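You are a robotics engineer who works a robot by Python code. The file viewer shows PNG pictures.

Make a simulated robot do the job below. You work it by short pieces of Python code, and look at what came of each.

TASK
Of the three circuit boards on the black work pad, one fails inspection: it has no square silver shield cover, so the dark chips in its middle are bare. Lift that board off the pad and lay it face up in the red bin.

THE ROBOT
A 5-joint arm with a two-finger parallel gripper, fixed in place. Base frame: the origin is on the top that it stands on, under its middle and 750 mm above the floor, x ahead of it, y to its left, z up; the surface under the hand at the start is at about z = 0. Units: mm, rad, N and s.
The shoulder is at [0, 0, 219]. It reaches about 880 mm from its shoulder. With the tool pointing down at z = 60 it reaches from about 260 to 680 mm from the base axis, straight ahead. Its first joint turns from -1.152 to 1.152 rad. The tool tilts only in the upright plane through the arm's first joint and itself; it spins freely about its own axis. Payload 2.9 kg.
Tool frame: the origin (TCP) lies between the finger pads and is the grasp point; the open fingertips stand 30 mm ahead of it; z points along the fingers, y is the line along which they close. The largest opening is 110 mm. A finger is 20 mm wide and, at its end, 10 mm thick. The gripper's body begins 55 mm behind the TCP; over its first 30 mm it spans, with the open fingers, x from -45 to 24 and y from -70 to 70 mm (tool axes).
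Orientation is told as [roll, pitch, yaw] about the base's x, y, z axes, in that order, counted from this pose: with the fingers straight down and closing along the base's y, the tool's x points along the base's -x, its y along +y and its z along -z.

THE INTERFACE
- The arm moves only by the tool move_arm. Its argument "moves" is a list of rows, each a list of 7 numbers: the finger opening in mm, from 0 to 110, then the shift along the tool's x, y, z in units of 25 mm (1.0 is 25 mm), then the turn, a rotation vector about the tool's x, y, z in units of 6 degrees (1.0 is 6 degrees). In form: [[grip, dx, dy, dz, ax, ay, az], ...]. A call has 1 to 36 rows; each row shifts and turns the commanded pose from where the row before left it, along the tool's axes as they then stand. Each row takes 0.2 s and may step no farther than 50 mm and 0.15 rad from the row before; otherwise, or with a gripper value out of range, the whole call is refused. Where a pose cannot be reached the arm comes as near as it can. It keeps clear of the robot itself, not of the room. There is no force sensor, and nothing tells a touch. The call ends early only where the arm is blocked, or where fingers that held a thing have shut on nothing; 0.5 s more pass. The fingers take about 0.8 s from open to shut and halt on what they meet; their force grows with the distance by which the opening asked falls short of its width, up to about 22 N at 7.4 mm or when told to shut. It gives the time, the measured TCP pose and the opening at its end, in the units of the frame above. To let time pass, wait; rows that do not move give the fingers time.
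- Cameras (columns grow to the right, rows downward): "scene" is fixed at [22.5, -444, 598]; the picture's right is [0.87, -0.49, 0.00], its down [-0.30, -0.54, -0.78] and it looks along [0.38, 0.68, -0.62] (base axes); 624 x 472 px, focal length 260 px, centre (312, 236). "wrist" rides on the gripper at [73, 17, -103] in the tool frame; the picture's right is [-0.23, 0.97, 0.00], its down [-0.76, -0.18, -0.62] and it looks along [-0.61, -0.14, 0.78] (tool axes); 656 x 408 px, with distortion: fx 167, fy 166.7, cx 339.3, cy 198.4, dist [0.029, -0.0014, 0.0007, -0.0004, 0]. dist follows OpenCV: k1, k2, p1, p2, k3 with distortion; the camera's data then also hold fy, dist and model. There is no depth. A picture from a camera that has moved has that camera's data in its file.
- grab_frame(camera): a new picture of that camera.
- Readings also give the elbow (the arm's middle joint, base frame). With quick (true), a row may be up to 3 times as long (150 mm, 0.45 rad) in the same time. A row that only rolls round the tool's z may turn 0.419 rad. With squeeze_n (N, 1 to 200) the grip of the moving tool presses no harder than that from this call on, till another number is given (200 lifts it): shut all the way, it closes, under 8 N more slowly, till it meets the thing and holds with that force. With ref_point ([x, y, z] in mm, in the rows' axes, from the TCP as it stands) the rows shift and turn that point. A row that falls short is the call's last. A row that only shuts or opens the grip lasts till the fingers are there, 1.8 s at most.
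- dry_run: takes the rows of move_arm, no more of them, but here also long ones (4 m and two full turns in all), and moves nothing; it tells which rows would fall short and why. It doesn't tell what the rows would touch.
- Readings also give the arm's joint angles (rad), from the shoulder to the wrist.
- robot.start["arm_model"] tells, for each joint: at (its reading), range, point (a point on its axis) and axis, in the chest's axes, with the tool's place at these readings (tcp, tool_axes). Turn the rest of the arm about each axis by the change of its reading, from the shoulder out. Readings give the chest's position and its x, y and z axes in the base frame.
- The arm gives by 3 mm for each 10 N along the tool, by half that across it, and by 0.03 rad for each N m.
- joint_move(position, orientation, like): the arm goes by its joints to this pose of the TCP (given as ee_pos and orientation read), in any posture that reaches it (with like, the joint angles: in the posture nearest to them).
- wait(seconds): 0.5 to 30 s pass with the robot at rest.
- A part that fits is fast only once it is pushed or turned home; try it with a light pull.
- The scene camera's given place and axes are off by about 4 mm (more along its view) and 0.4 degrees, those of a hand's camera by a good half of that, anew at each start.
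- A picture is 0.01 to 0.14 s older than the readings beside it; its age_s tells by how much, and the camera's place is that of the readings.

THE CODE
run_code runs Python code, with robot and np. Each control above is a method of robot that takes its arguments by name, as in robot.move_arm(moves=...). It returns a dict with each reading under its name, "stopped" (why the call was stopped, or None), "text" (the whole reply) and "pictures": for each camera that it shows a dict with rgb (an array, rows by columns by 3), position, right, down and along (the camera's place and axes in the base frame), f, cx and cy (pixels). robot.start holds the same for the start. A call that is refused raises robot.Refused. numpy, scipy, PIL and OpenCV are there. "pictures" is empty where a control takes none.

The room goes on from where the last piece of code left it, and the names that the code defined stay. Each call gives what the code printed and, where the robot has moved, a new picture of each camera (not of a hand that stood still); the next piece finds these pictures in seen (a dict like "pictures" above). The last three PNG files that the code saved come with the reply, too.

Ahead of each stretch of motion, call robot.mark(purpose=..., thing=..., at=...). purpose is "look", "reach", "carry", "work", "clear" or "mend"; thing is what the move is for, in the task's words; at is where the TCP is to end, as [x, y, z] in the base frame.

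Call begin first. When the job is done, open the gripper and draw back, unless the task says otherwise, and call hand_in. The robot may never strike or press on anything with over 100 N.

Request:
begin()

```text
The code runs in /workdir/runs/start0.
time_s: 0.0
ee_pos: [370.9, -60.3, 283.1]
orientation: [0.0, 0.001, 0.0]
gripper_width: 110.0
joint angles: [0.161, 0.044, 0.0, 1.831, 0.0, 1.269, -0.161]
elbow: [44.6, -6.8, 556.3]
chest position: [0.4, -0.4, 220.1]
chest axes: [[1.0, 0.0, 0.0], [0.0, 1.0, 0.0], [0.0, 0.0, 1.0]]
at 0 s; pictures: scene, wrist
```

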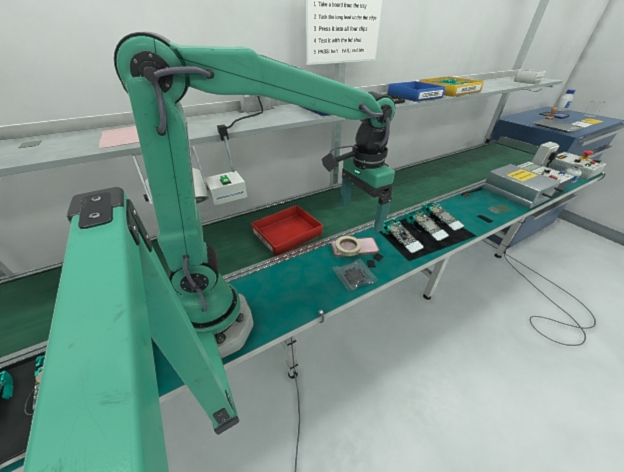

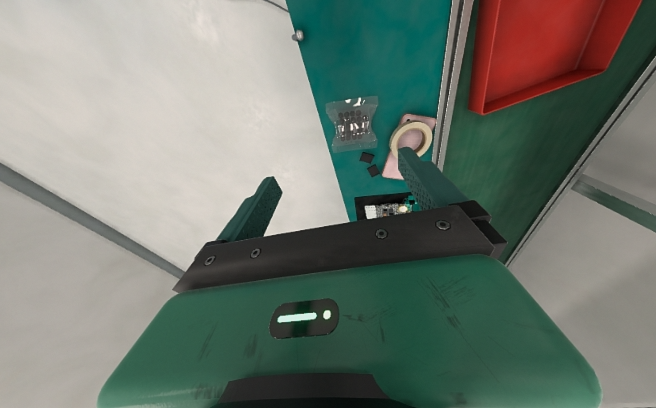

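```python
from PIL import Image
import cv2
s=robot.start
print({k:v for k,v in s.items() if k not in('pictures',)})
for c,p in s['pictures'].items():
    print(c,{k:v for k,v in p.items() if k!='rgb'})
def crop(p,box,k,name):
    im=Image.fromarray(p['rgb']).crop(box)
    im=im.resize((im.width*k,im.height*k),Image.BICUBIC); im.save(name)
crop(s['pictures']['scene'],(360,185,490,275),8,'a.png')
crop(s['pictures']['scene'],(230,180,400,300),6,'b.png')
crop(s['pictures']['wrist'],(300,0,656,240),3,'c.png')
```

```text
{'stopped': None, 'text': 'time_s: 0.0\nee_pos: [370.9, -60.3, 283.1]\norientation: [0.0, 0.001, 0.0]\ngripper_width: 110.0\njoint angles: [0.161, 0.044, 0.0, 1.831, 0.0, 1.269, -0.161]\nelbow: [44.6, -6.8, 556.3]\nchest position: [0.4, -0.4, 220.1]\nchest axes: [[1.0, 0.0, 0.0], [0.0, 1.0, 0.0], [0.0, 0.0, 1.0]]', 'time_s': 0.0, 'ee_pos': [370.9, -60.3, 283.1], 'orientation': [0.0, 0.001, 0.0], 'gripper_width': 110.0, 'joint angles': [0.161, 0.044, 0.0, 1.831, 0.0, 1.269, -0.161], 'elbow': [44.6, -6.8, 556.3], 'chest position': [0.4, -0.4, 220.1], 'chest axes': [[1.0, 0.0, 0.0], [0.0, 1.0, 0.0], [0.0, 0.0, 1.0]], 'arm_model': {'at': [0.1604, 0.04276, 0.0, 1.83068, -0.00017, 1.26816, -0.1604], 'range': [[-1.11701, 1.11701], [-1.46608, 2.05949], [0.0, 0.0], [0.03491, 2.56563], [0.0, 0.0], [-1.8675, 2.16421], [-3.00197, 3.00197]], 'point': [[0.0, 0.0, -119.0], [0.0, 0.0, 0.0], [4.3, -0.7, 101.9], [43.0, -7.0, 338.5], [154.1, -24.9, 333.8], [372.0, -60.2, 264.9], [372.0, -60.2, 198.9]], 'axis': [[0.0, 0.0, -1.0], [0.1597, 0.9872, 0.0], [0.0, 0.0, 0.0], [0.1597, 0.9872, 0.0], [0.0, 0.0, 0.0], [0.1597, 0.9872, 0.0], [0.0, 0.0, -1.0]], 'slides': [False, False, False, False, False, False, False], 'tcp': [372.0, -60.2, 63.9], 'tool_axes': [[-1.0, 0.0, 0.0], [0.0, 1.0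, 0.0], [0.0, 0.0, -1.0]]}}
scene {'position': array([  22.5, -444. ,  598. ]), 'right': array([ 0.8728, -0.488 ,  0.    ]), 'down': array([-0.303 , -0.5419, -0.7839]), 'along': array([ 0.3826,  0.6843, -0.6208]), 'f': 259.5, 'cx': 312.0, 'cy': 236.0, 'age_s': 0.015}
wrist {'position': array([299. , -43.2, 387. ]), 'right': array([ 0.2268,  0.9739, -0.002 ]), 'down': array([ 0.7618, -0.1762,  0.6234]), 'along': array([ 0.6068, -0.1429, -0.7819]), 'f': 167.0, 'cx': 339.3, 'cy': 198.4, 'fy': 166.7, 'dist': array([ 0.029 , -0.0014,  0.0007, -0.0004,  0.    ]), 'model': 'radial', 'age_s': 0.014}
at 0 s; pictures: a.png, b.png, c.png
```

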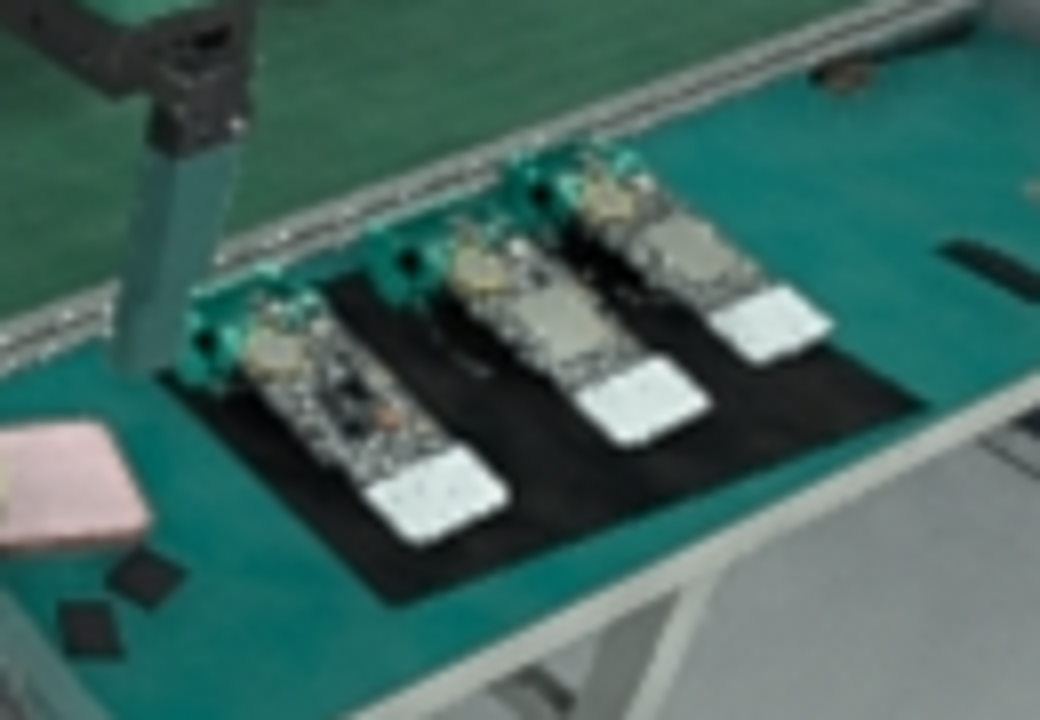

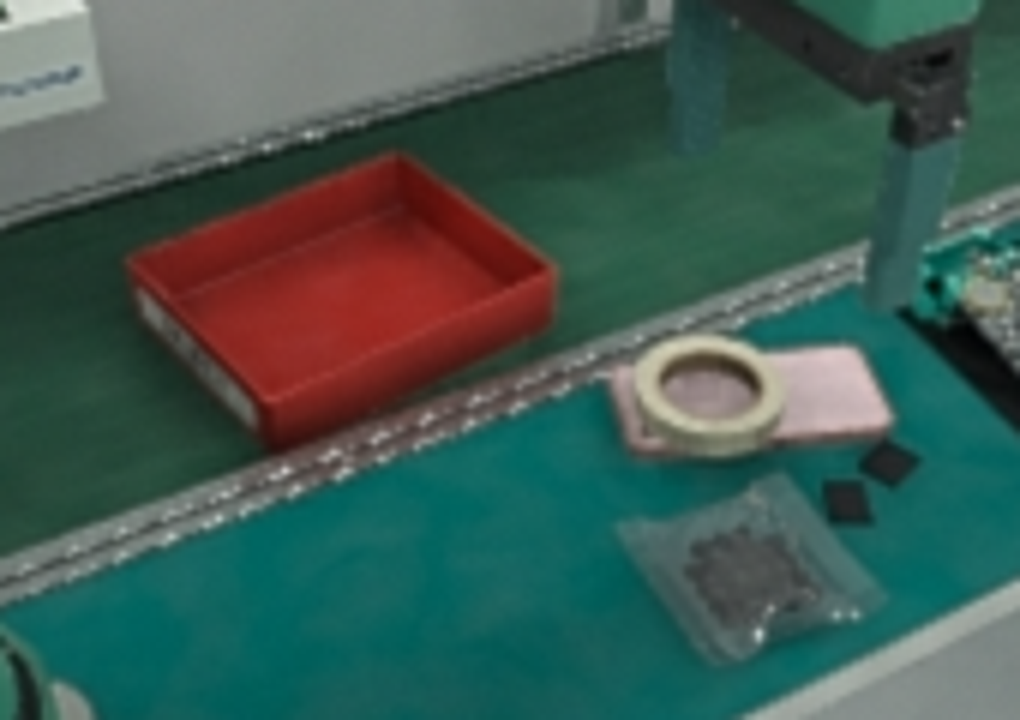

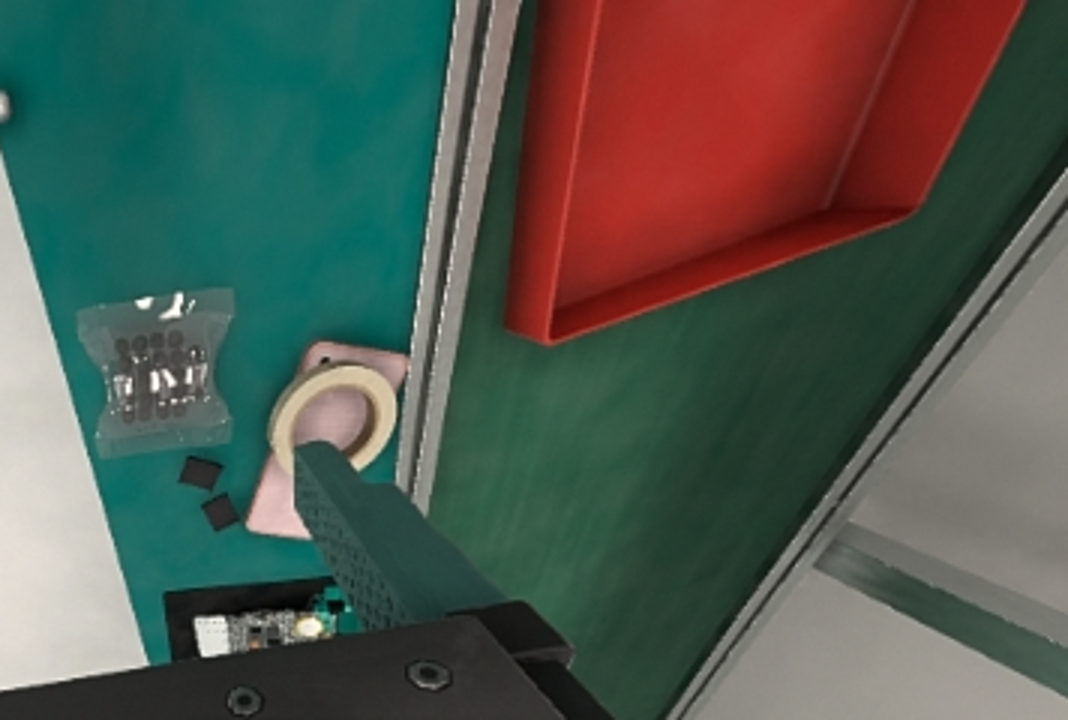

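```python
def ray(p,u,v):
    if 'dist' in p:
        K=np.array([[p['f'],0,p['cx']],[0,p['fy'],p['cy']],[0,0,1]])
        x,y=cv2.undistortPointsIter(np.array([[[u,v]]],float),K,np.array(p['dist']),None,None,(3,100,1e-9))[0,0]
    else: x,y=(u-p['cx'])/p['f'],(v-p['cy'])/p['f']
    d=p['along']+x*p['right']+y*p['down']
    return np.array(p['position'],float),d/np.linalg.norm(d)
def onz(p,u,v,z=0):
    o,d=ray(p,u,v); return o+d*(z-o[2])/d[2]
def proj(p,X):
    d=np.array(X,float)-p['position']; c=np.array([d@p['right'],d@p['down'],d@p['along']])
    if 'dist' in p:
        K=np.array([[p['f'],0,p['cx']],[0,p['fy'],p['cy']],[0,0,1]])
        return cv2.projectPoints(c[None],np.zeros(3),np.zeros(3),K,np.array(p['dist']))[0][0,0]
    return np.array([p['cx']+p['f']*c[0]/c[2],p['cy']+p['f']*c[1]/c[2]])
def tri(*obs):
    A=np.zeros((3,3));b=np.zeros(3);rs=[ray(*o) for o in obs]
    for o,d in rs:
        M=np.eye(3)-np.outer(d,d);A+=M;b+=M@o
    X=np.linalg.solve(A,b)
    return X.round(1),[round(float(np.linalg.norm(np.cross(X-o,d))),1) for o,d in rs]
S0=s['pictures']['scene'];W0=s['pictures']['wrist']
fa=lambda x,y:(360+x/8-.5,185+y/8-.5)
fb=lambda x,y:(230+x/6-.5,180+y/6-.5)
fc=lambda x,y:(300+x/3-.5,y/3-.5)
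np.set_printoptions(suppress=True,precision=2)
print('pad corner',tri((S0,*fa(392,606)),(W0,*fc(164,592))))
print('white corner',tri((S0,*fa(415,546)),(W0,*fc(195,617))))
print('white corner2',tri((S0,*fa(364,490)),(W0,*fc(226,615))))
print('gold',tri((S0,*fa(272,350)),(W0,*fc(311,626))))
print('chip',tri((S0,*fa(145,577)),(W0,*fc(220,512))))
print('chip',tri((S0,*fa(90,630)),(W0,*fc(200,472))))
print('bin corner near',tri((S0,*fb(556,268)),(W0,*fc(550,343))))
print('bin corner far',tri((S0,*fb(396,153)),(W0,*fc(918,211))))
print('bin corner near bottom',tri((S0,*fb(553,322)),(W0,*fc(506,328))))
print('bin floor far',tri((S0,*fb(403,205)),(W0,*fc(828,208))))
for n,q in dict(pad1=(392,606),pad2=(928,405),pad3=(155,375)).items(): print(n,onz(S0,*fa(*q),0))
for n,q in dict(w1=(415,546),w2=(510,497),w3=(468,447),w4=(364,490),gold=(272,350),t1=(190,305),t2=(305,275),t3=(200,385)).items(): print(n,onz(S0,*fa(*q),10),onz(S0,*fa(*q),20))
crop(W0,(345,180,435,230),12,'c.png')
crop(S0,(378,210,432,262),18,'a.png')
```

```text
pad corner (array([586.3, -68.5,  21.6]), [0.1, 0.1])
white corner (array([625.3, -44.6,  18.5]), [0.6, 0.6])
white corner2 (array([621. , -16. ,  28.9]), [0.1, 0.1])
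gold (array([628.1,  53.9,  54.3]), [0.2, 0.2])
chip (array([510.9,  -9.2,  24.4]), [1.7, 1.7])
chip (array([474.2, -20.2,  21.4]), [1.7, 1.7])
bin corner near (array([421.3, 187.3,  60.2]), [4.1, 4.1])
bin corner far (array([406. , 366.7,  43.1]), [7.2, 7.2])
bin corner near bottom (array([419. , 184.2,  22.9]), [4.6, 4.6])
bin floor far (array([401.3, 351. ,  13.4]), [5.8, 5.8])
pad1 [607.4  -54.39   0.  ]
pad2 [925.6  -77.69   0.  ]
pad3 [626.51 115.93   0.  ]
w1 [633.17 -39.    10.  ] [622.78 -45.89  20.  ]
w2 [692.88 -36.11  10.  ] [681.48 -43.05  20.  ]
w3 [703.24  -2.71  10.  ] [691.66 -10.21  20.  ]
w4 [641.03  -1.77  10.  ] [630.51  -9.29  20.  ]
gold [677.8   94.62  10.  ] [666.66  85.46  20.  ]
t1 [668.71 141.82  10.  ] [657.72 131.85  20.  ]
t2 [736.06 133.64  10.  ] [723.92 123.81  20.  ]
t3 [629.55  90.46  10.  ] [619.23  81.37  20.  ]
at 0 s; pictures: c.png, a.png
```

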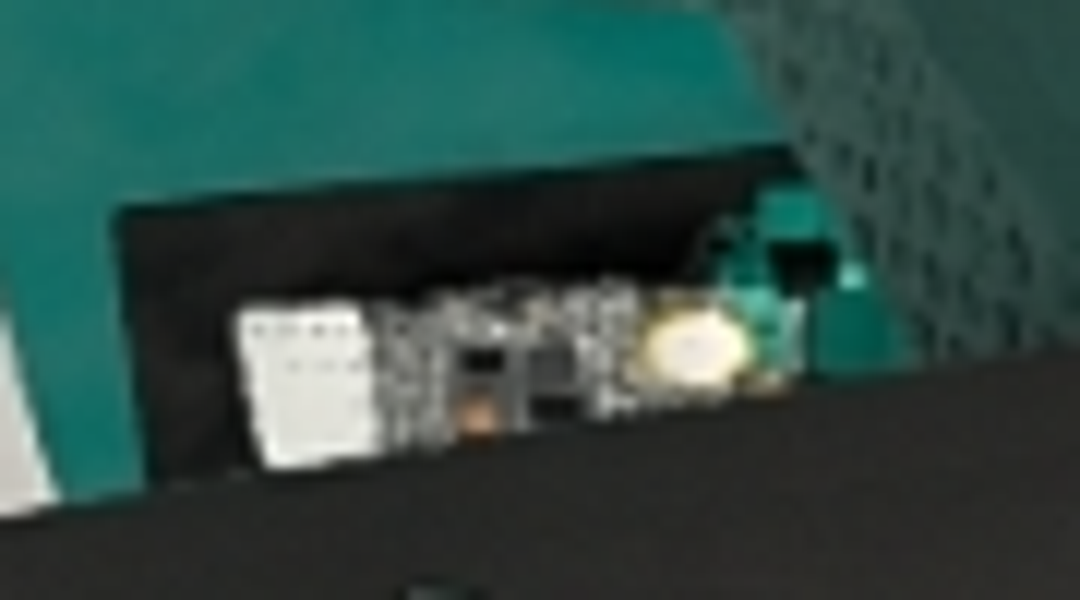

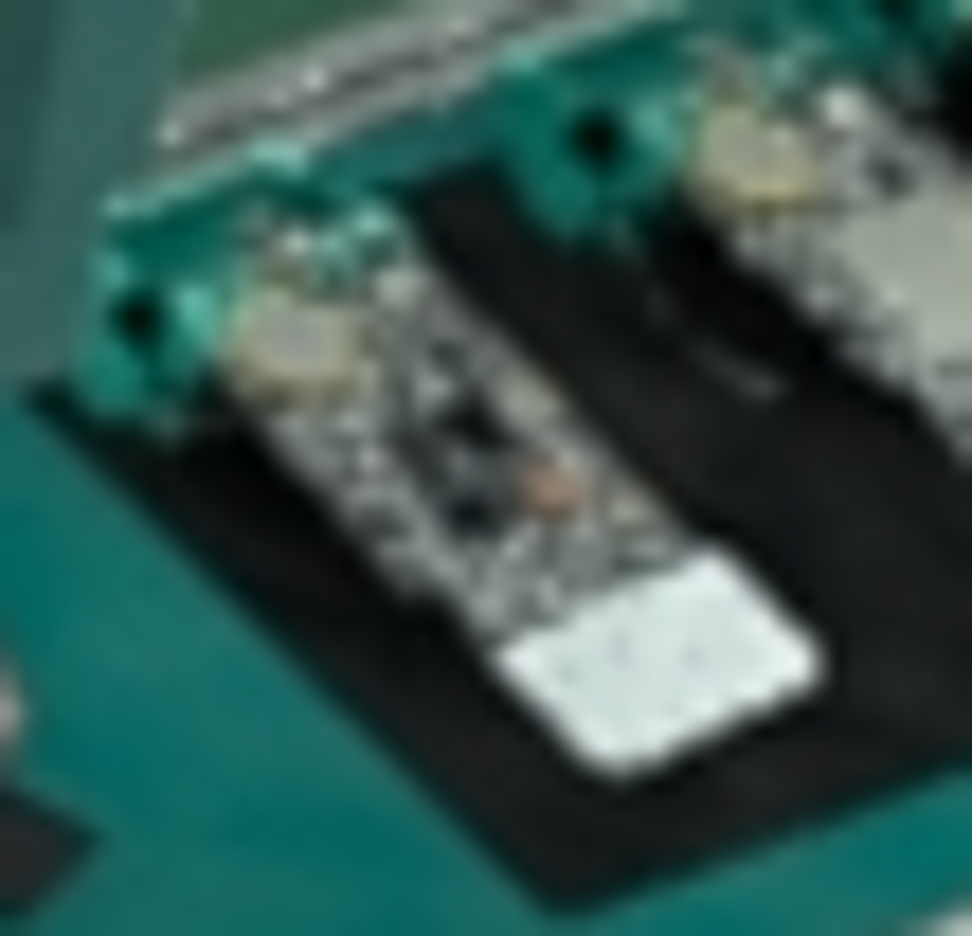

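```python
from scipy.spatial.transform import Rotation as Rot
R0=np.diag([-1.,1,-1])
def Rof(o): return Rot.from_euler('xyz',o).as_matrix()@R0
cur=dict(p=np.array(s['ee_pos']),R=Rof([0,0,0]),g=110.)
def rows_from(poses,start=None):
    st=start or cur
    p,R=st['p'].copy(),st['R'].copy();rows=[]
    for q,Q,g in poses:
        d=R.T@(q-p);a=Rot.from_matrix(R.T@Q).as_rotvec()
        rows.append([float(g),*(d/25).tolist(),*(np.degrees(a)/6).tolist()]);p,R=q,Q
    return rows
def prof(n,r=0.3):
    t=(np.arange(n)+.5)/n;v=np.minimum(1,np.minimum(t,1-t)/r);return np.cumsum(v)/v.sum()
def line(p1,o1,g1,n,ctrl=None,r=0.3):
    p0,Ra,g0=cur['p'],cur['R'],cur['g'];p1=np.array(p1,float)
    a=Rot.from_matrix(Ra.T@Rof(o1)).as_rotvec();out=[]
    for u in prof(n,r):
        q=p0+(p1-p0)*u if ctrl is None else (1-u)**2*p0+2*u*(1-u)*np.array(ctrl)+u*u*p1
        out.append((q,Ra@Rot.from_rotvec(a*u).as_matrix(),g0+(g1-g0)*u))
    return out
def run(poses,**k):
    r=robot.move_arm(moves=rows_from(poses),**k)
    cur.update(p=poses[-1][0],R=poses[-1][1],g=poses[-1][2]);print(r['text']);return r
P=line([652,35,135],[0,0,np.pi/2],84,16)
rw=np.array(rows_from(P));print(np.linalg.norm(rw[:,1:4],axis=1).max()*25,np.radians(np.abs(rw[:,6]).max()*6))
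print(robot.dry_run(moves=rw.tolist())['text'])
for z in (35,45,55):
    c=np.array([onz(S0,*fb(*q),z) for q in [(128,262),(396,153),(556,268),(265,400)]]);print(z,c,np.linalg.norm(c-np.roll(c,1,0),axis=1))
    print(onz(W0,*fc(550,343),z),onz(W0,*fc(918,211),z))
print(onz(W0,*fc(506,328),0),onz(S0,*fb(553,322),0),onz(S0,*fb(270,452),0))
for q in [(240,312),(268,470),(365,302),(695,348),(118,208)]: print(q,[onz(W0,345+q[0]/12-.5,180+q[1]/12-.5,z) for z in (0,10,20)])
```

```text
29.595130618614157 0.14014539718616195
every row is in reach
35 [[208.08 355.11  35.  ]
 [410.5  389.11  35.  ]
 [436.88 219.89  35.  ]
 [231.45 191.28  35.  ]] [165.49 205.26 171.26 207.41]
[434.16 202.14  35.  ] [411.12 366.85  35.  ]
45 [[204.79 340.92  45.  ]
 [403.61 374.31  45.  ]
 [429.52 208.09  45.  ]
 [227.74 180.    45.  ]] [162.55 201.61 168.22 203.73]
[430.32 195.17  45.  ] [407.93 355.2   45.  ]
55 [[201.49 326.72  55.  ]
 [396.72 359.51  55.  ]
 [422.16 196.3   55.  ]
 [224.03 168.71  55.  ]] [159.61 197.96 165.18 200.04]
[426.48 188.2   55.  ] [404.75 343.55  55.  ]
[430.35 195.43  -0.  ] [431.19 212.41   0.  ] [229.41 187.35   0.  ]
(240, 312) [array([643.87, -45.  ,   0.  ]), array([634.96, -44.96,  10.  ]), array([626.05, -44.91,  20.  ])]
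(268, 470) [array([702.47, -45.34,   0.  ]), array([692.05, -45.28,  10.  ]), array([681.62, -45.23,  20.  ])]
(365, 302) [array([647.63, -13.65,  -0.  ]), array([638.62, -14.41,  10.  ]), array([629.61, -15.17,  20.  ])]
(695, 348) [array([682.36,  67.52,   0.  ]), array([672.45,  64.66,  10.  ]), array([662.55,  61.8 ,  20.  ])]
(118, 208) [array([603.54, -69.52,   0.  ]), array([595.67, -68.84,  10.  ]), array([587.8 , -68.16,  20.  ])]
at 0 s; pictures: scene, wrist
```

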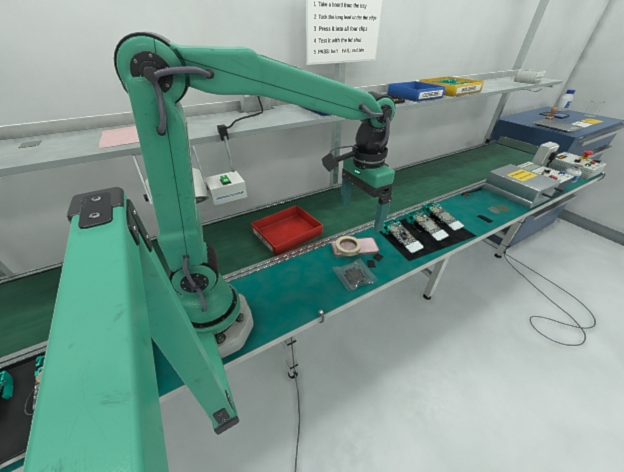

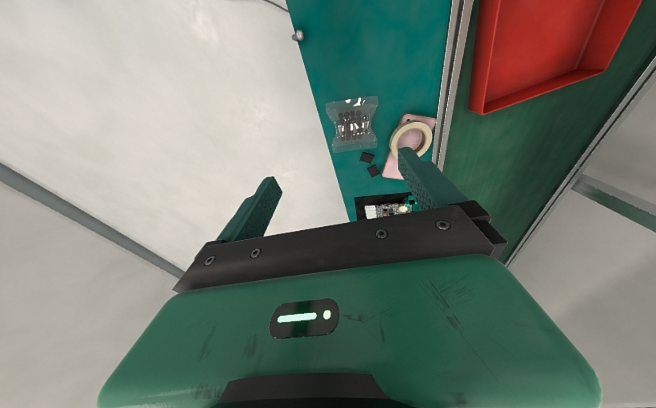

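```python
P=line([662,36,115],[0,0,np.pi/2],84,16,ctrl=[590,12,250])
print(robot.dry_run(moves=rows_from(P))['text'])
rw=np.array(rows_from(P));print(np.linalg.norm(rw[:,1:4],axis=1).max()*25)
robot.mark(purpose='reach',thing='circuit board without a shield cover',at=[662,36,115])
r1=run(P)
W1=robot.grab_frame(camera='wrist')['pictures']['wrist'];S1=robot.grab_frame(camera='scene')['pictures']['scene']
print({k:v for k,v in W1.items() if k!='rgb'})
crop(W1,(230,70,490,260),5,'a.png');crop(S1,(350,150,490,280),7,'b.png')
```

```text
every row is in reach
35.2589982757013
time_s: 3.6
ee_pos: [663.6, 36.1, 114.3]
orientation: [0.001, 0.001, 1.57]
gripper_width: 86.1
joint angles: [-0.052, 1.162, 0.0, 0.525, 0.0, 1.454, -1.518]
elbow: [323.3, 17.6, 326.9]
joints allow a turn about the tool's z of: [4.538, -1.396]
chest position: [0.4, -0.4, 220.1]
chest axes: [[1.0, 0.0, 0.0], [0.0, 1.0, 0.0], [0.0, 0.0, 1.0]]
{'position': array([646.6, -38.1, 217.8]), 'right': array([-0.97,  0.23,  0.  ]), 'down': array([0.18, 0.76, 0.62]), 'along': array([ 0.14,  0.61, -0.78]), 'f': 167.0, 'cx': 339.3, 'cy': 198.4, 'fy': 166.7, 'dist': array([ 0.03, -0.  ,  0.  , -0.  ,  0.  ]), 'model': 'radial', 'age_s': 0.045}
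at 4 s; pictures: scene, wrist, a.png, b.png
```

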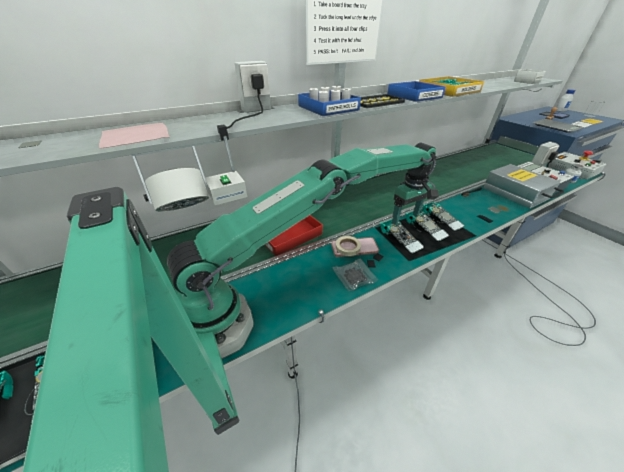

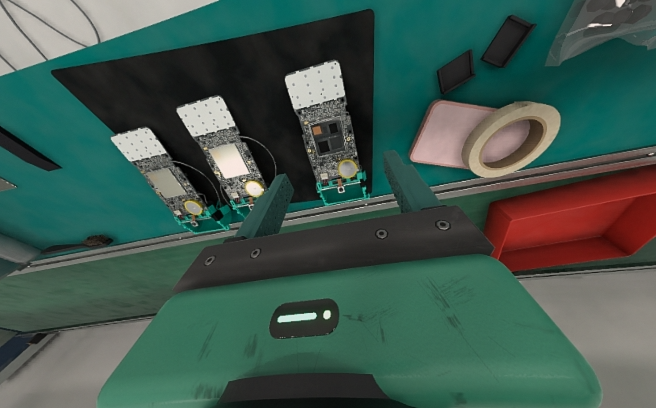

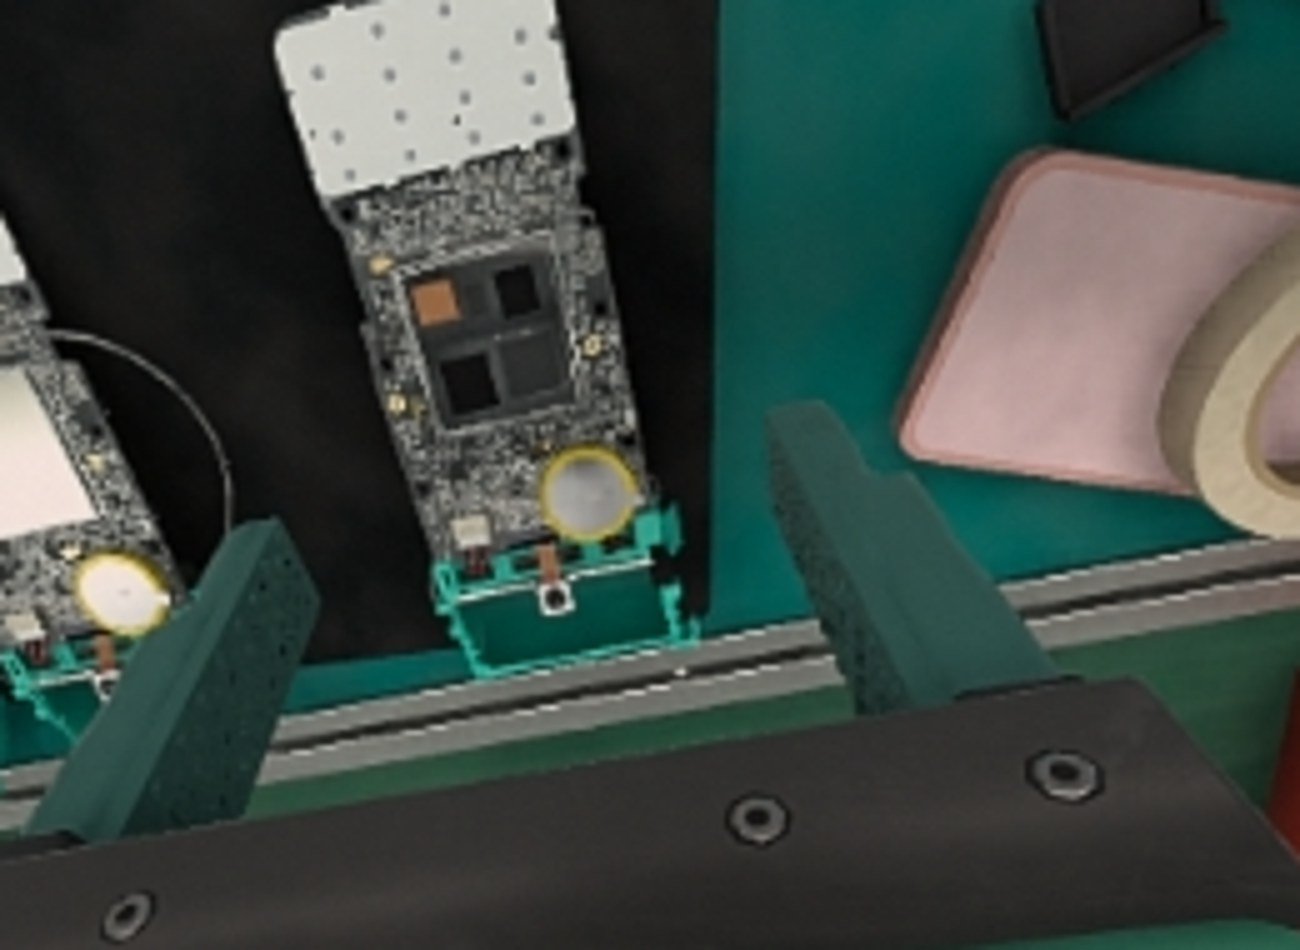

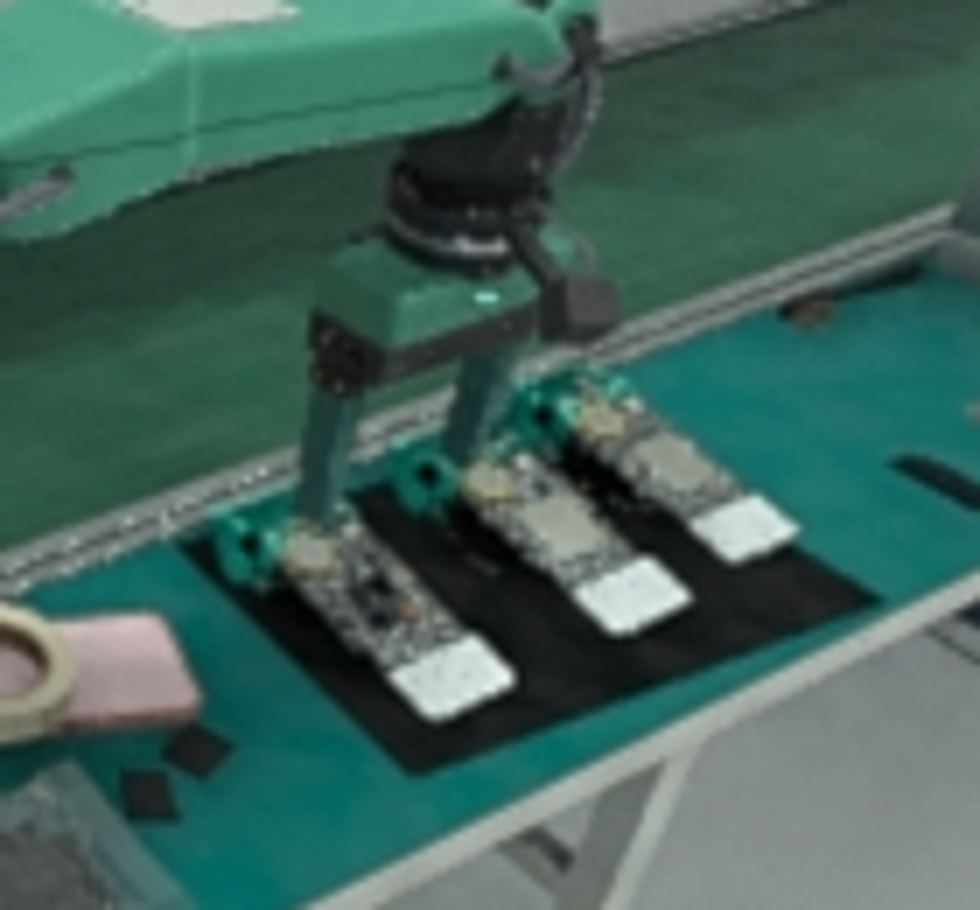

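```python
def avg(cam,n=6):
    ps=[robot.grab_frame(camera=cam)['pictures'][cam] for _ in range(n)]
    p=dict(ps[-1]);p['rgb']=np.mean([q['rgb'] for q in ps],0).round().astype(np.uint8);return p
def cropg(p,box,k,name,gam=0.6):
    q=dict(rgb=(255*(p['rgb']/255.)**gam).astype(np.uint8));crop(q,box,k,name)
f1=lambda x,y:(230+x/5-.5,70+y/5-.5)
f0=lambda x,y:(345+x/12-.5,180+y/12-.5)
fs=lambda x,y:(378+x/18-.5,210+y/18-.5)
pts={'orange':(f1(435,301),f0(478,413),fs(548,490)),'coin':(f1(588,494),f0(695,348),fs(298,340)),
'padc':((373.5,9.5),f0(118,208),fs(555,915)),'white1':((339,60),f0(238,310),fs(612,778)),'white2':((284,76),f0(266,472),fs(830,665)),'white4':(f1(575,131),f0(365,302),fs(495,655))}
for n,(a,b,c) in pts.items():
    print(n,'W1W0',tri((W1,*a),(W0,*b)),'W1S',tri((W1,*a),(S0,*c)))
cropg(W1,(265,50,395,215),8,'a.png')
cropg(S0,(378,210,442,262),16,'b.png',0.5)
cropg(W0,(345,180,435,230),12,'c.png',0.5)
```

```text
orange W1W0 (array([686.3,  12.9,   8. ]), [2.3, 2.3]) W1S (array([682. ,  18.6,  16.9]), [6.3, 6.3])
coin W1W0 (array([659.3,  62.8,  25. ]), [2.4, 2.4]) W1S (array([658.3,  69.9,  27.7]), [5.5, 5.5])
padc W1W0 (array([608.3, -68.1,  -6.4]), [1.9, 1.9]) W1S (array([606.8, -60.7,   2.9]), [5.3, 5.3])
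white1 W1W0 (array([645.7, -43. ,  -3. ]), [2.4, 2.4]) W1S (array([643.5, -37.3,   2.6]), [3.9, 3.9])
white2 W1W0 (array([704.8, -43.5,  -1.7]), [2.4, 2.4]) W1S (array([699.3, -37.9,   8.9]), [4.0, 4.0])
white4 W1W0 (array([646.5, -12. ,   1.6]), [1.7, 1.7]) W1S (array([643.9,  -6.5,   8.8]), [5.4, 5.4])
at 4 s; pictures: a.png, b.png, c.png
```

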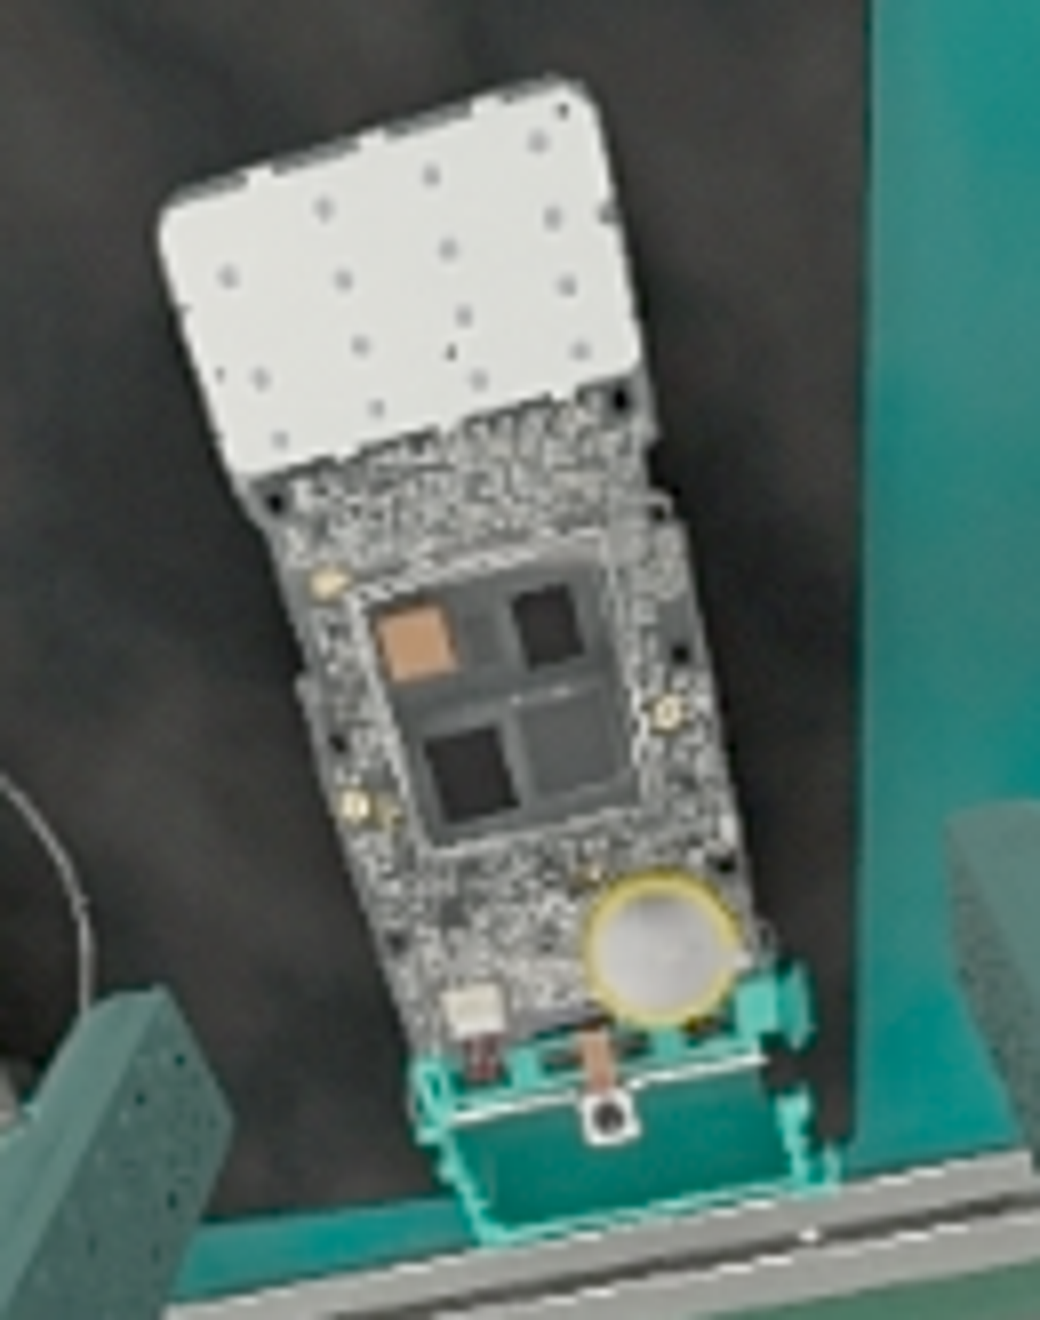

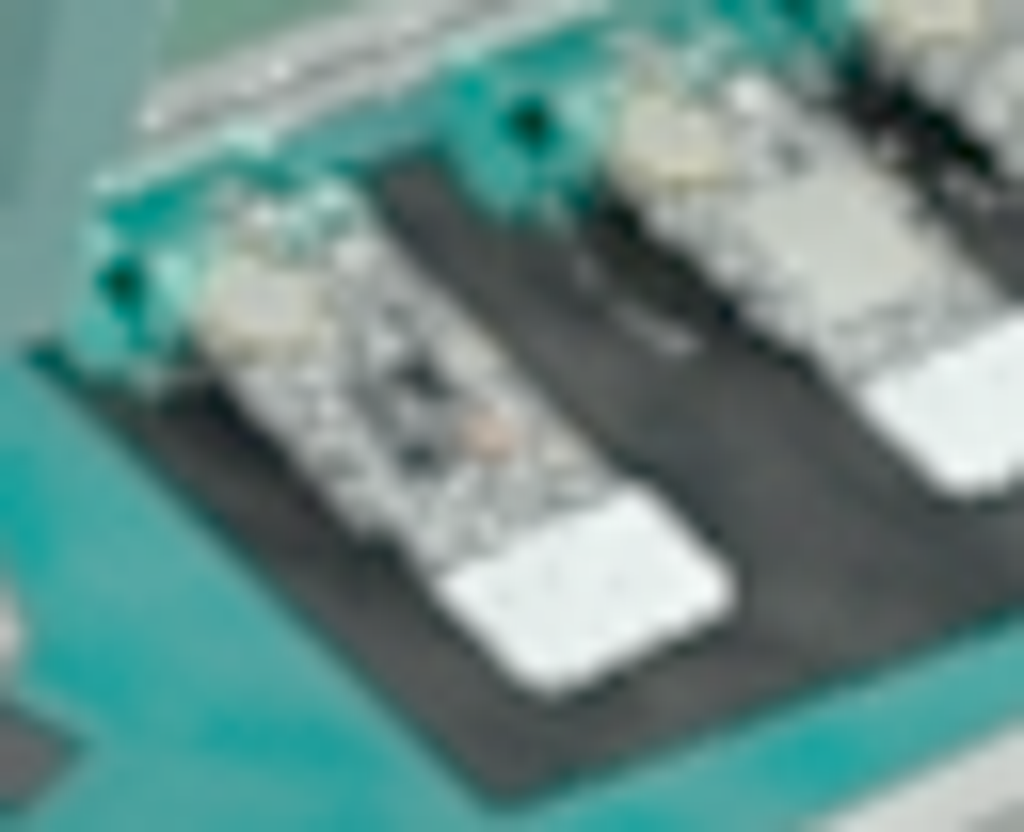

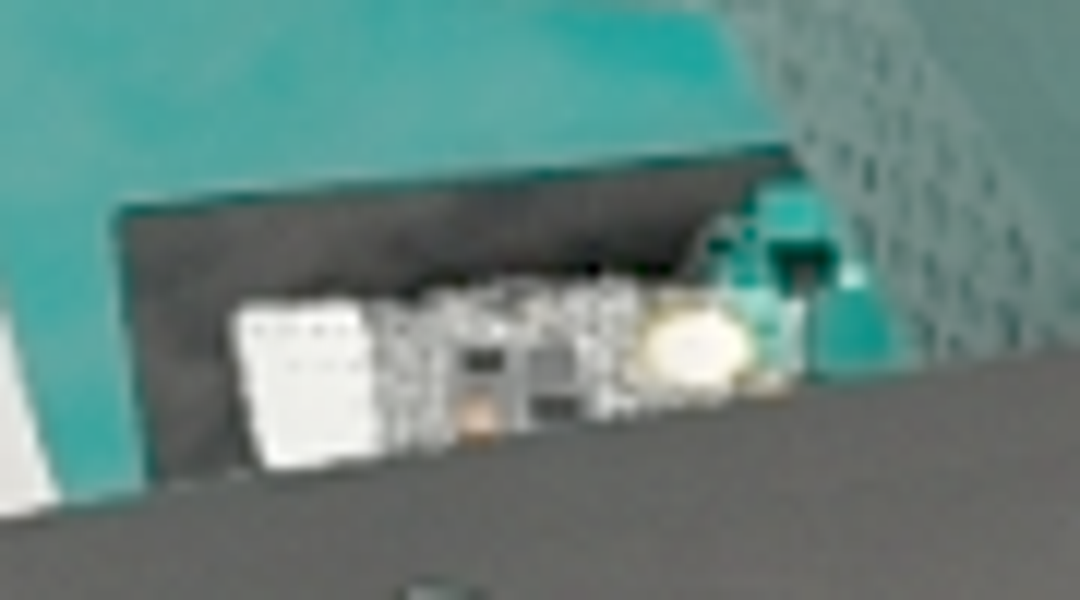

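```python
cropg(W1,(400,0,656,290),4,'a.png',0.7)
cropg(W0,(320,90,450,230),8,'b.png',0.7)
cropg(S0,(325,225,395,295),14,'c.png',0.7)
```

```text
at 4 s; pictures: a.png, b.png, c.png
```

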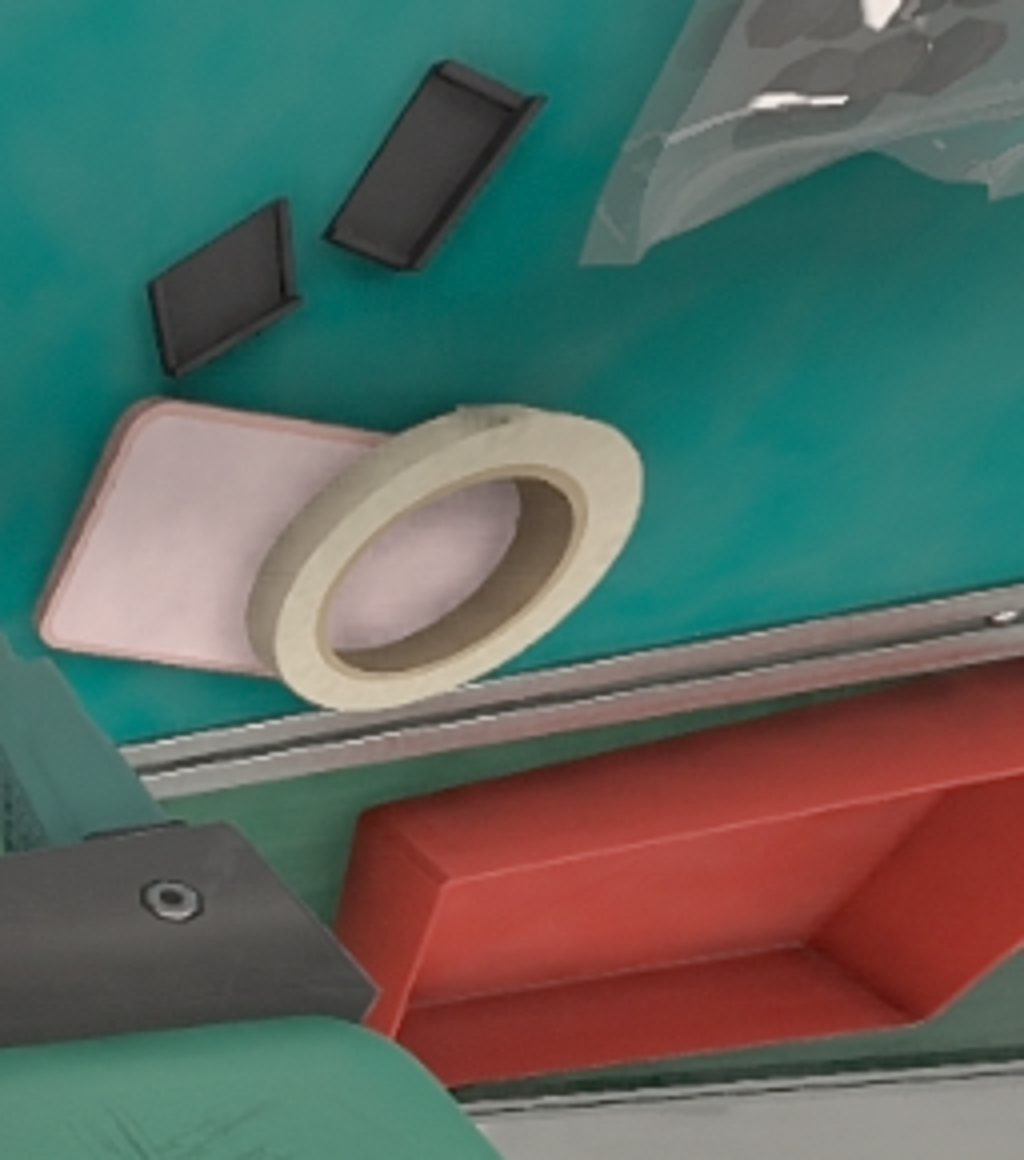

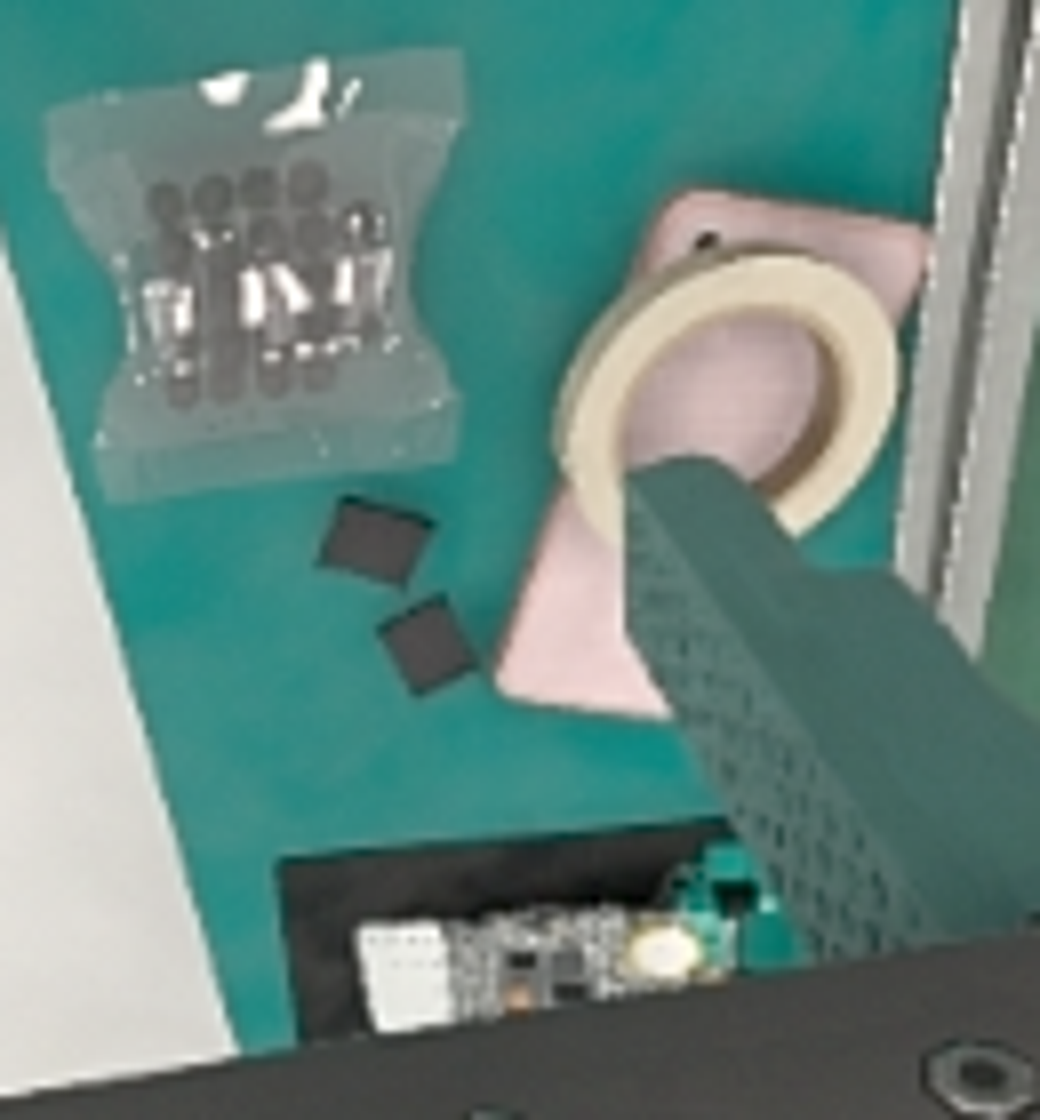

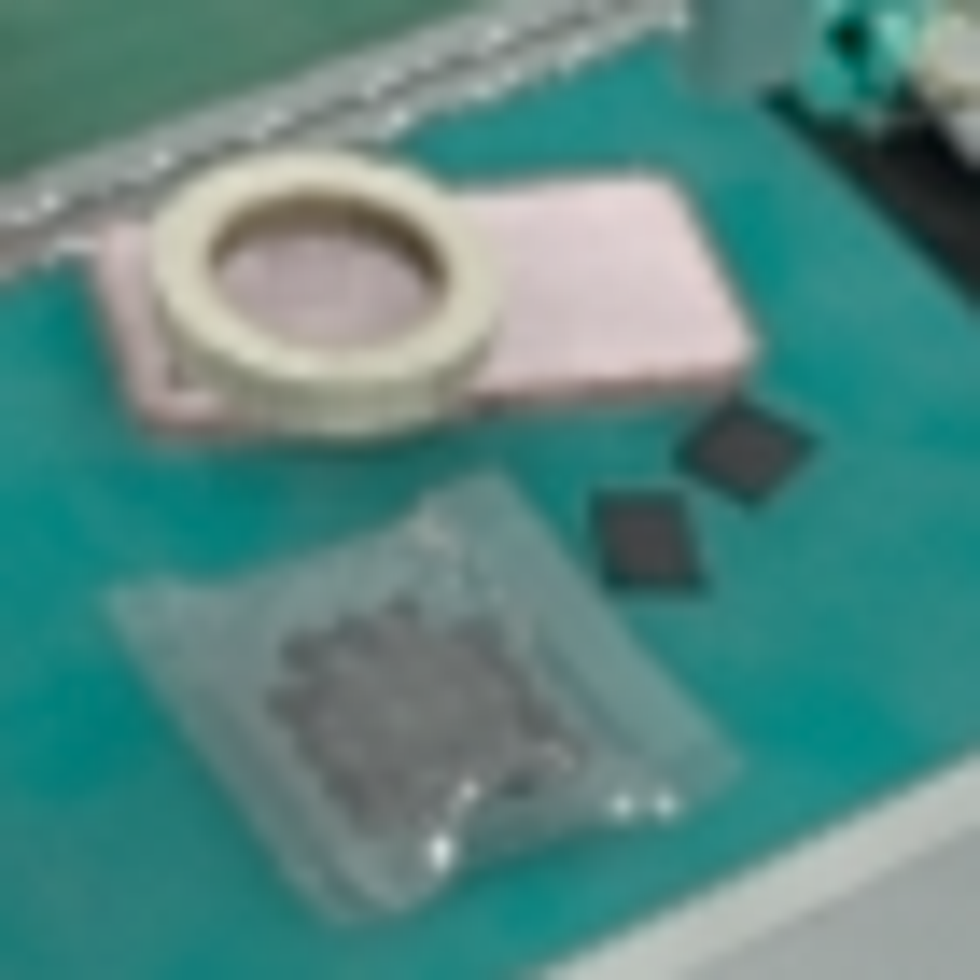

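```python
from scipy.optimize import least_squares
g1=lambda x,y:(400+x/4-.5,y/4-.5)
g0=lambda x,y:(320+x/8-.5,90+y/8-.5)
gs=lambda x,y:(325+x/14-.5,225+y/14-.5)
h1=lambda x,y:(265+x/8-.5,50+y/8-.5)
cams={'S':S0,'W0':W0,'W1':W1}
obs={
'orange':{'W1':h1(416,643),'W0':f0(478,413),'S':fs(548,490)},
'dk1':{'W1':h1(545,624),'W0':f0(482,360),'S':fs(470,515)},
'dk2':{'W1':h1(471,775),'W0':f0(553,406),'S':fs(470,422)},
'coin':{'W1':h1(662,950),'W0':f0(695,348),'S':fs(298,340)},
'white4':{'W1':h1(641,368),'W0':f0(365,302),'S':fs(492,655)},
'white1':{'W1':h1(585,88),'W0':f0(238,310),'S':fs(615,778)},
'white2':{'W1':h1(165,212),'W0':f0(266,472),'S':fs(828,668)},
'white3':{'W1':h1(235,480),'S':fs(716,546)},
'padc':{'W1':(373.,9.5),'W0':f0(116,208),'S':fs(555,915)},
'padf':{'W1':h1(855,1143),'S':fs(15,388)},
'c1a':{'W1':g1(147,285),'W0':g0(418,698),'S':gs(822,438)},
'c1b':{'W1':g1(286,197),'W0':g0(376,630),'S':gs(752,505)},
'c1c':{'W1':g1(303,301),'W0':g0(441,593),'S':gs(670,458)},
'c1d':{'W1':g1(172,379),'W0':g0(479,665)},
'c2a':{'W1':g1(323,238),'W0':g0(405,588),'S':gs(683,488)},
'c2b':{'W1':g1(445,58),'W0':g0(317,565),'S':gs(708,590)},
'c2c':{'W1':g1(547,98),'W0':g0(345,495),'S':gs(605,592)},
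'c2d':{'W1':g1(418,270),'W0':g0(438,522),'S':gs(588,490)},
'binA':{'W1':g1(444,883),'W0':fc(550,343),'S':fb(556,268)},
'binAb':{'W1':g1(361,811),'W0':fc(506,328),'S':fb(553,322)},
'binB':{'W0':fc(918,211),'S':fb(396,153)},
'binBf':{'W0':fc(828,208),'S':fb(403,205)},
'binC':{'W1':g1(918,1023),'S':fb(128,262)},
}
names=list(obs)
def adj(p,e):
    M=np.array([p['right'],p['down'],p['along']]).T
    q=dict(p);q['position']=p['position']+M@e[:3];M2=M@Rot.from_rotvec(e[3:6]).as_matrix()
    q['right'],q['down'],q['along']=M2.T;return q
def solve(off=0.0,zp=True):
    names=list(obs);wk=[k for k in cams if k!='S']
    X0=np.array([tri(*[(cams[k],*v) for k,v in obs[n].items()])[0] for n in names])
    nb=12+6*len(wk)
    def mk(x):
        c={'S':adj(S0,x[:6])}
        for i,k in enumerate(wk): c[k]=adj(cams[k],x[6:12]+x[12+6*i:18+6*i])
        for k in c: c[k]['cx']=c[k]['cx']-off;c[k]['cy']=c[k]['cy']-off
        return c
    def res(x):
        c=mk(x);X=x[nb:].reshape(-1,3);r=[]
        for n,Q in zip(names,X):
            for k,v in obs[n].items(): r+=list((proj(c[k],Q)-v)/0.35)
        r+=list(x[:3]/[4,4,7])+list(x[3:6]/0.007)+list(x[6:9]/2.5)+list(x[9:12]/0.0045)
        for i in range(len(wk)): r+=list(x[12+6*i:15+6*i]/0.7)+list(x[15+6*i:18+6*i]/0.002)
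        if zp: r+=[(X[names.index('padc')][2]-2)/2,(X[names.index('padf')][2]-X[names.index('padc')][2])/0.5]
        return np.array(r)
    o=least_squares(res,np.r_[np.zeros(nb),X0.ravel()],loss='soft_l1',x_scale='jac')
    print('off',off,'cost',o.cost,o.x[:3],np.degrees(o.x[3:6]),o.x[6:9],np.degrees(o.x[9:12]))
    X=dict(zip(names,o.x[nb:].reshape(-1,3)))
    return mk(o.x),X
for off,zp in ((0,False),(0.5,False),(0.5,True)):
    C,X=solve(off,zp)
    for n in X: print('  ',n,X[n].round(1))
```

```text
off 0 cost 36.753560107925736 [ 2.2   0.39 -5.67] [-0.44  0.18  0.21] [ 2.08 -0.73 -0.27] [0.05 0.14 0.03]
   orange [683.6  14.7   9.6]
   dk1 [664.1  16.3  10. ]
   dk2 [680.4  33.9  14.8]
   coin [656.9  64.4  25.7]
   white4 [643.7 -11.    3.3]
   white1 [644.5 -41.   -3.4]
   white2 [700.5 -41.3   0.1]
   white3 [701.9 -11.4   7.5]
   padc [606.3 -66.3  -3.5]
   padf [630.3 118.1  15.1]
   c1a [547.3  -9.2  -1.9]
   c1b [517.8 -18.7  -1.4]
   c1c [509.2   3.5   0.1]
   c1d [538.5  13.6  -0.6]
   c2a [506.2  -8.1  -2.6]
   c2b [490.8 -34.3  -1.6]
   c2c [469.  -22.2   1.1]
   c2d [484.3   3.7   1.2]
   binA [433.  204.6  35.9]
   binAb [432.7 204.4  -7.7]
   binB [411.7 376.2  31.1]
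   binBf [407.4 364.1  -1.3]
   binC [208.6 343.6  36.1]
off 0.5 cost 36.10996405253958 [ 1.91  0.13 -5.  ] [-0.31  0.12  0.13] [ 1.61 -0.67 -0.16] [0.12 0.09 0.04]
   orange [683.5  14.7  11. ]
   dk1 [664.1  16.4  11.4]
   dk2 [680.3  33.8  16.2]
   coin [657.   64.2  27. ]
   white4 [643.8 -10.8   4.6]
   white1 [644.7 -40.8  -2.1]
   white2 [700.3 -41.    1.6]
   white3 [701.7 -11.3   8.9]
   padc [606.7 -66.1  -2.4]
   padf [630.5 117.8  16.3]
   c1a [547.8  -9.   -1. ]
   c1b [518.4 -18.5  -0.6]
   c1c [509.8   3.7   0.8]
   c1d [539.   13.7   0.3]
   c2a [506.8  -7.9  -1.9]
   c2b [491.4 -34.1  -0.9]
   c2c [469.6 -22.    1.7]
   c2d [484.9   3.9   1.9]
   binA [433.6 204.5  36.4]
   binAb [433.4 204.3  -7. ]
   binB [412.3 375.8  31.5]
   binBf [408.  363.8  -0.9]
   binC [209.3 343.8  36.2]
off 0.5 cost 40.265968305508146 [ 2.36 -0.45 -3.39] [-0.24  0.12  0.08] [ 2.38  0.42 -1.12] [0.1  0.07 0.05]
   orange [682.5  14.8  13.9]
   dk1 [663.3  16.5  14.2]
   dk2 [679.4  33.8  19. ]
   coin [656.2  64.2  29.7]
   white4 [643.1 -10.6   7.4]
   white1 [643.9 -40.4   0.8]
   white2 [699.2 -40.6   4.7]
   white3 [700.6 -11.   12. ]
   padc [606.3 -65.4   1. ]
   padf [628.7 131.2   1. ]
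   c1a [547.5  -8.6   1.6]
   c1b [518.3 -18.1   2. ]
   c1c [509.7   4.    3.4]
   c1d [538.8  14.    3. ]
   c2a [506.7  -7.5   0.7]
   c2b [491.4 -33.6   1.6]
   c2c [469.6 -21.6   4.2]
   c2d [485.    4.2   4.4]
   binA [433.8 204.3  38.7]
   binAb [433.6 204.1  -4.6]
   binB [412.7 375.3  33.6]
   binBf [408.5 363.3   1.4]
   binC [210.3 343.3  38.4]
at 4 s; pictures: none, as the robot has not moved
```

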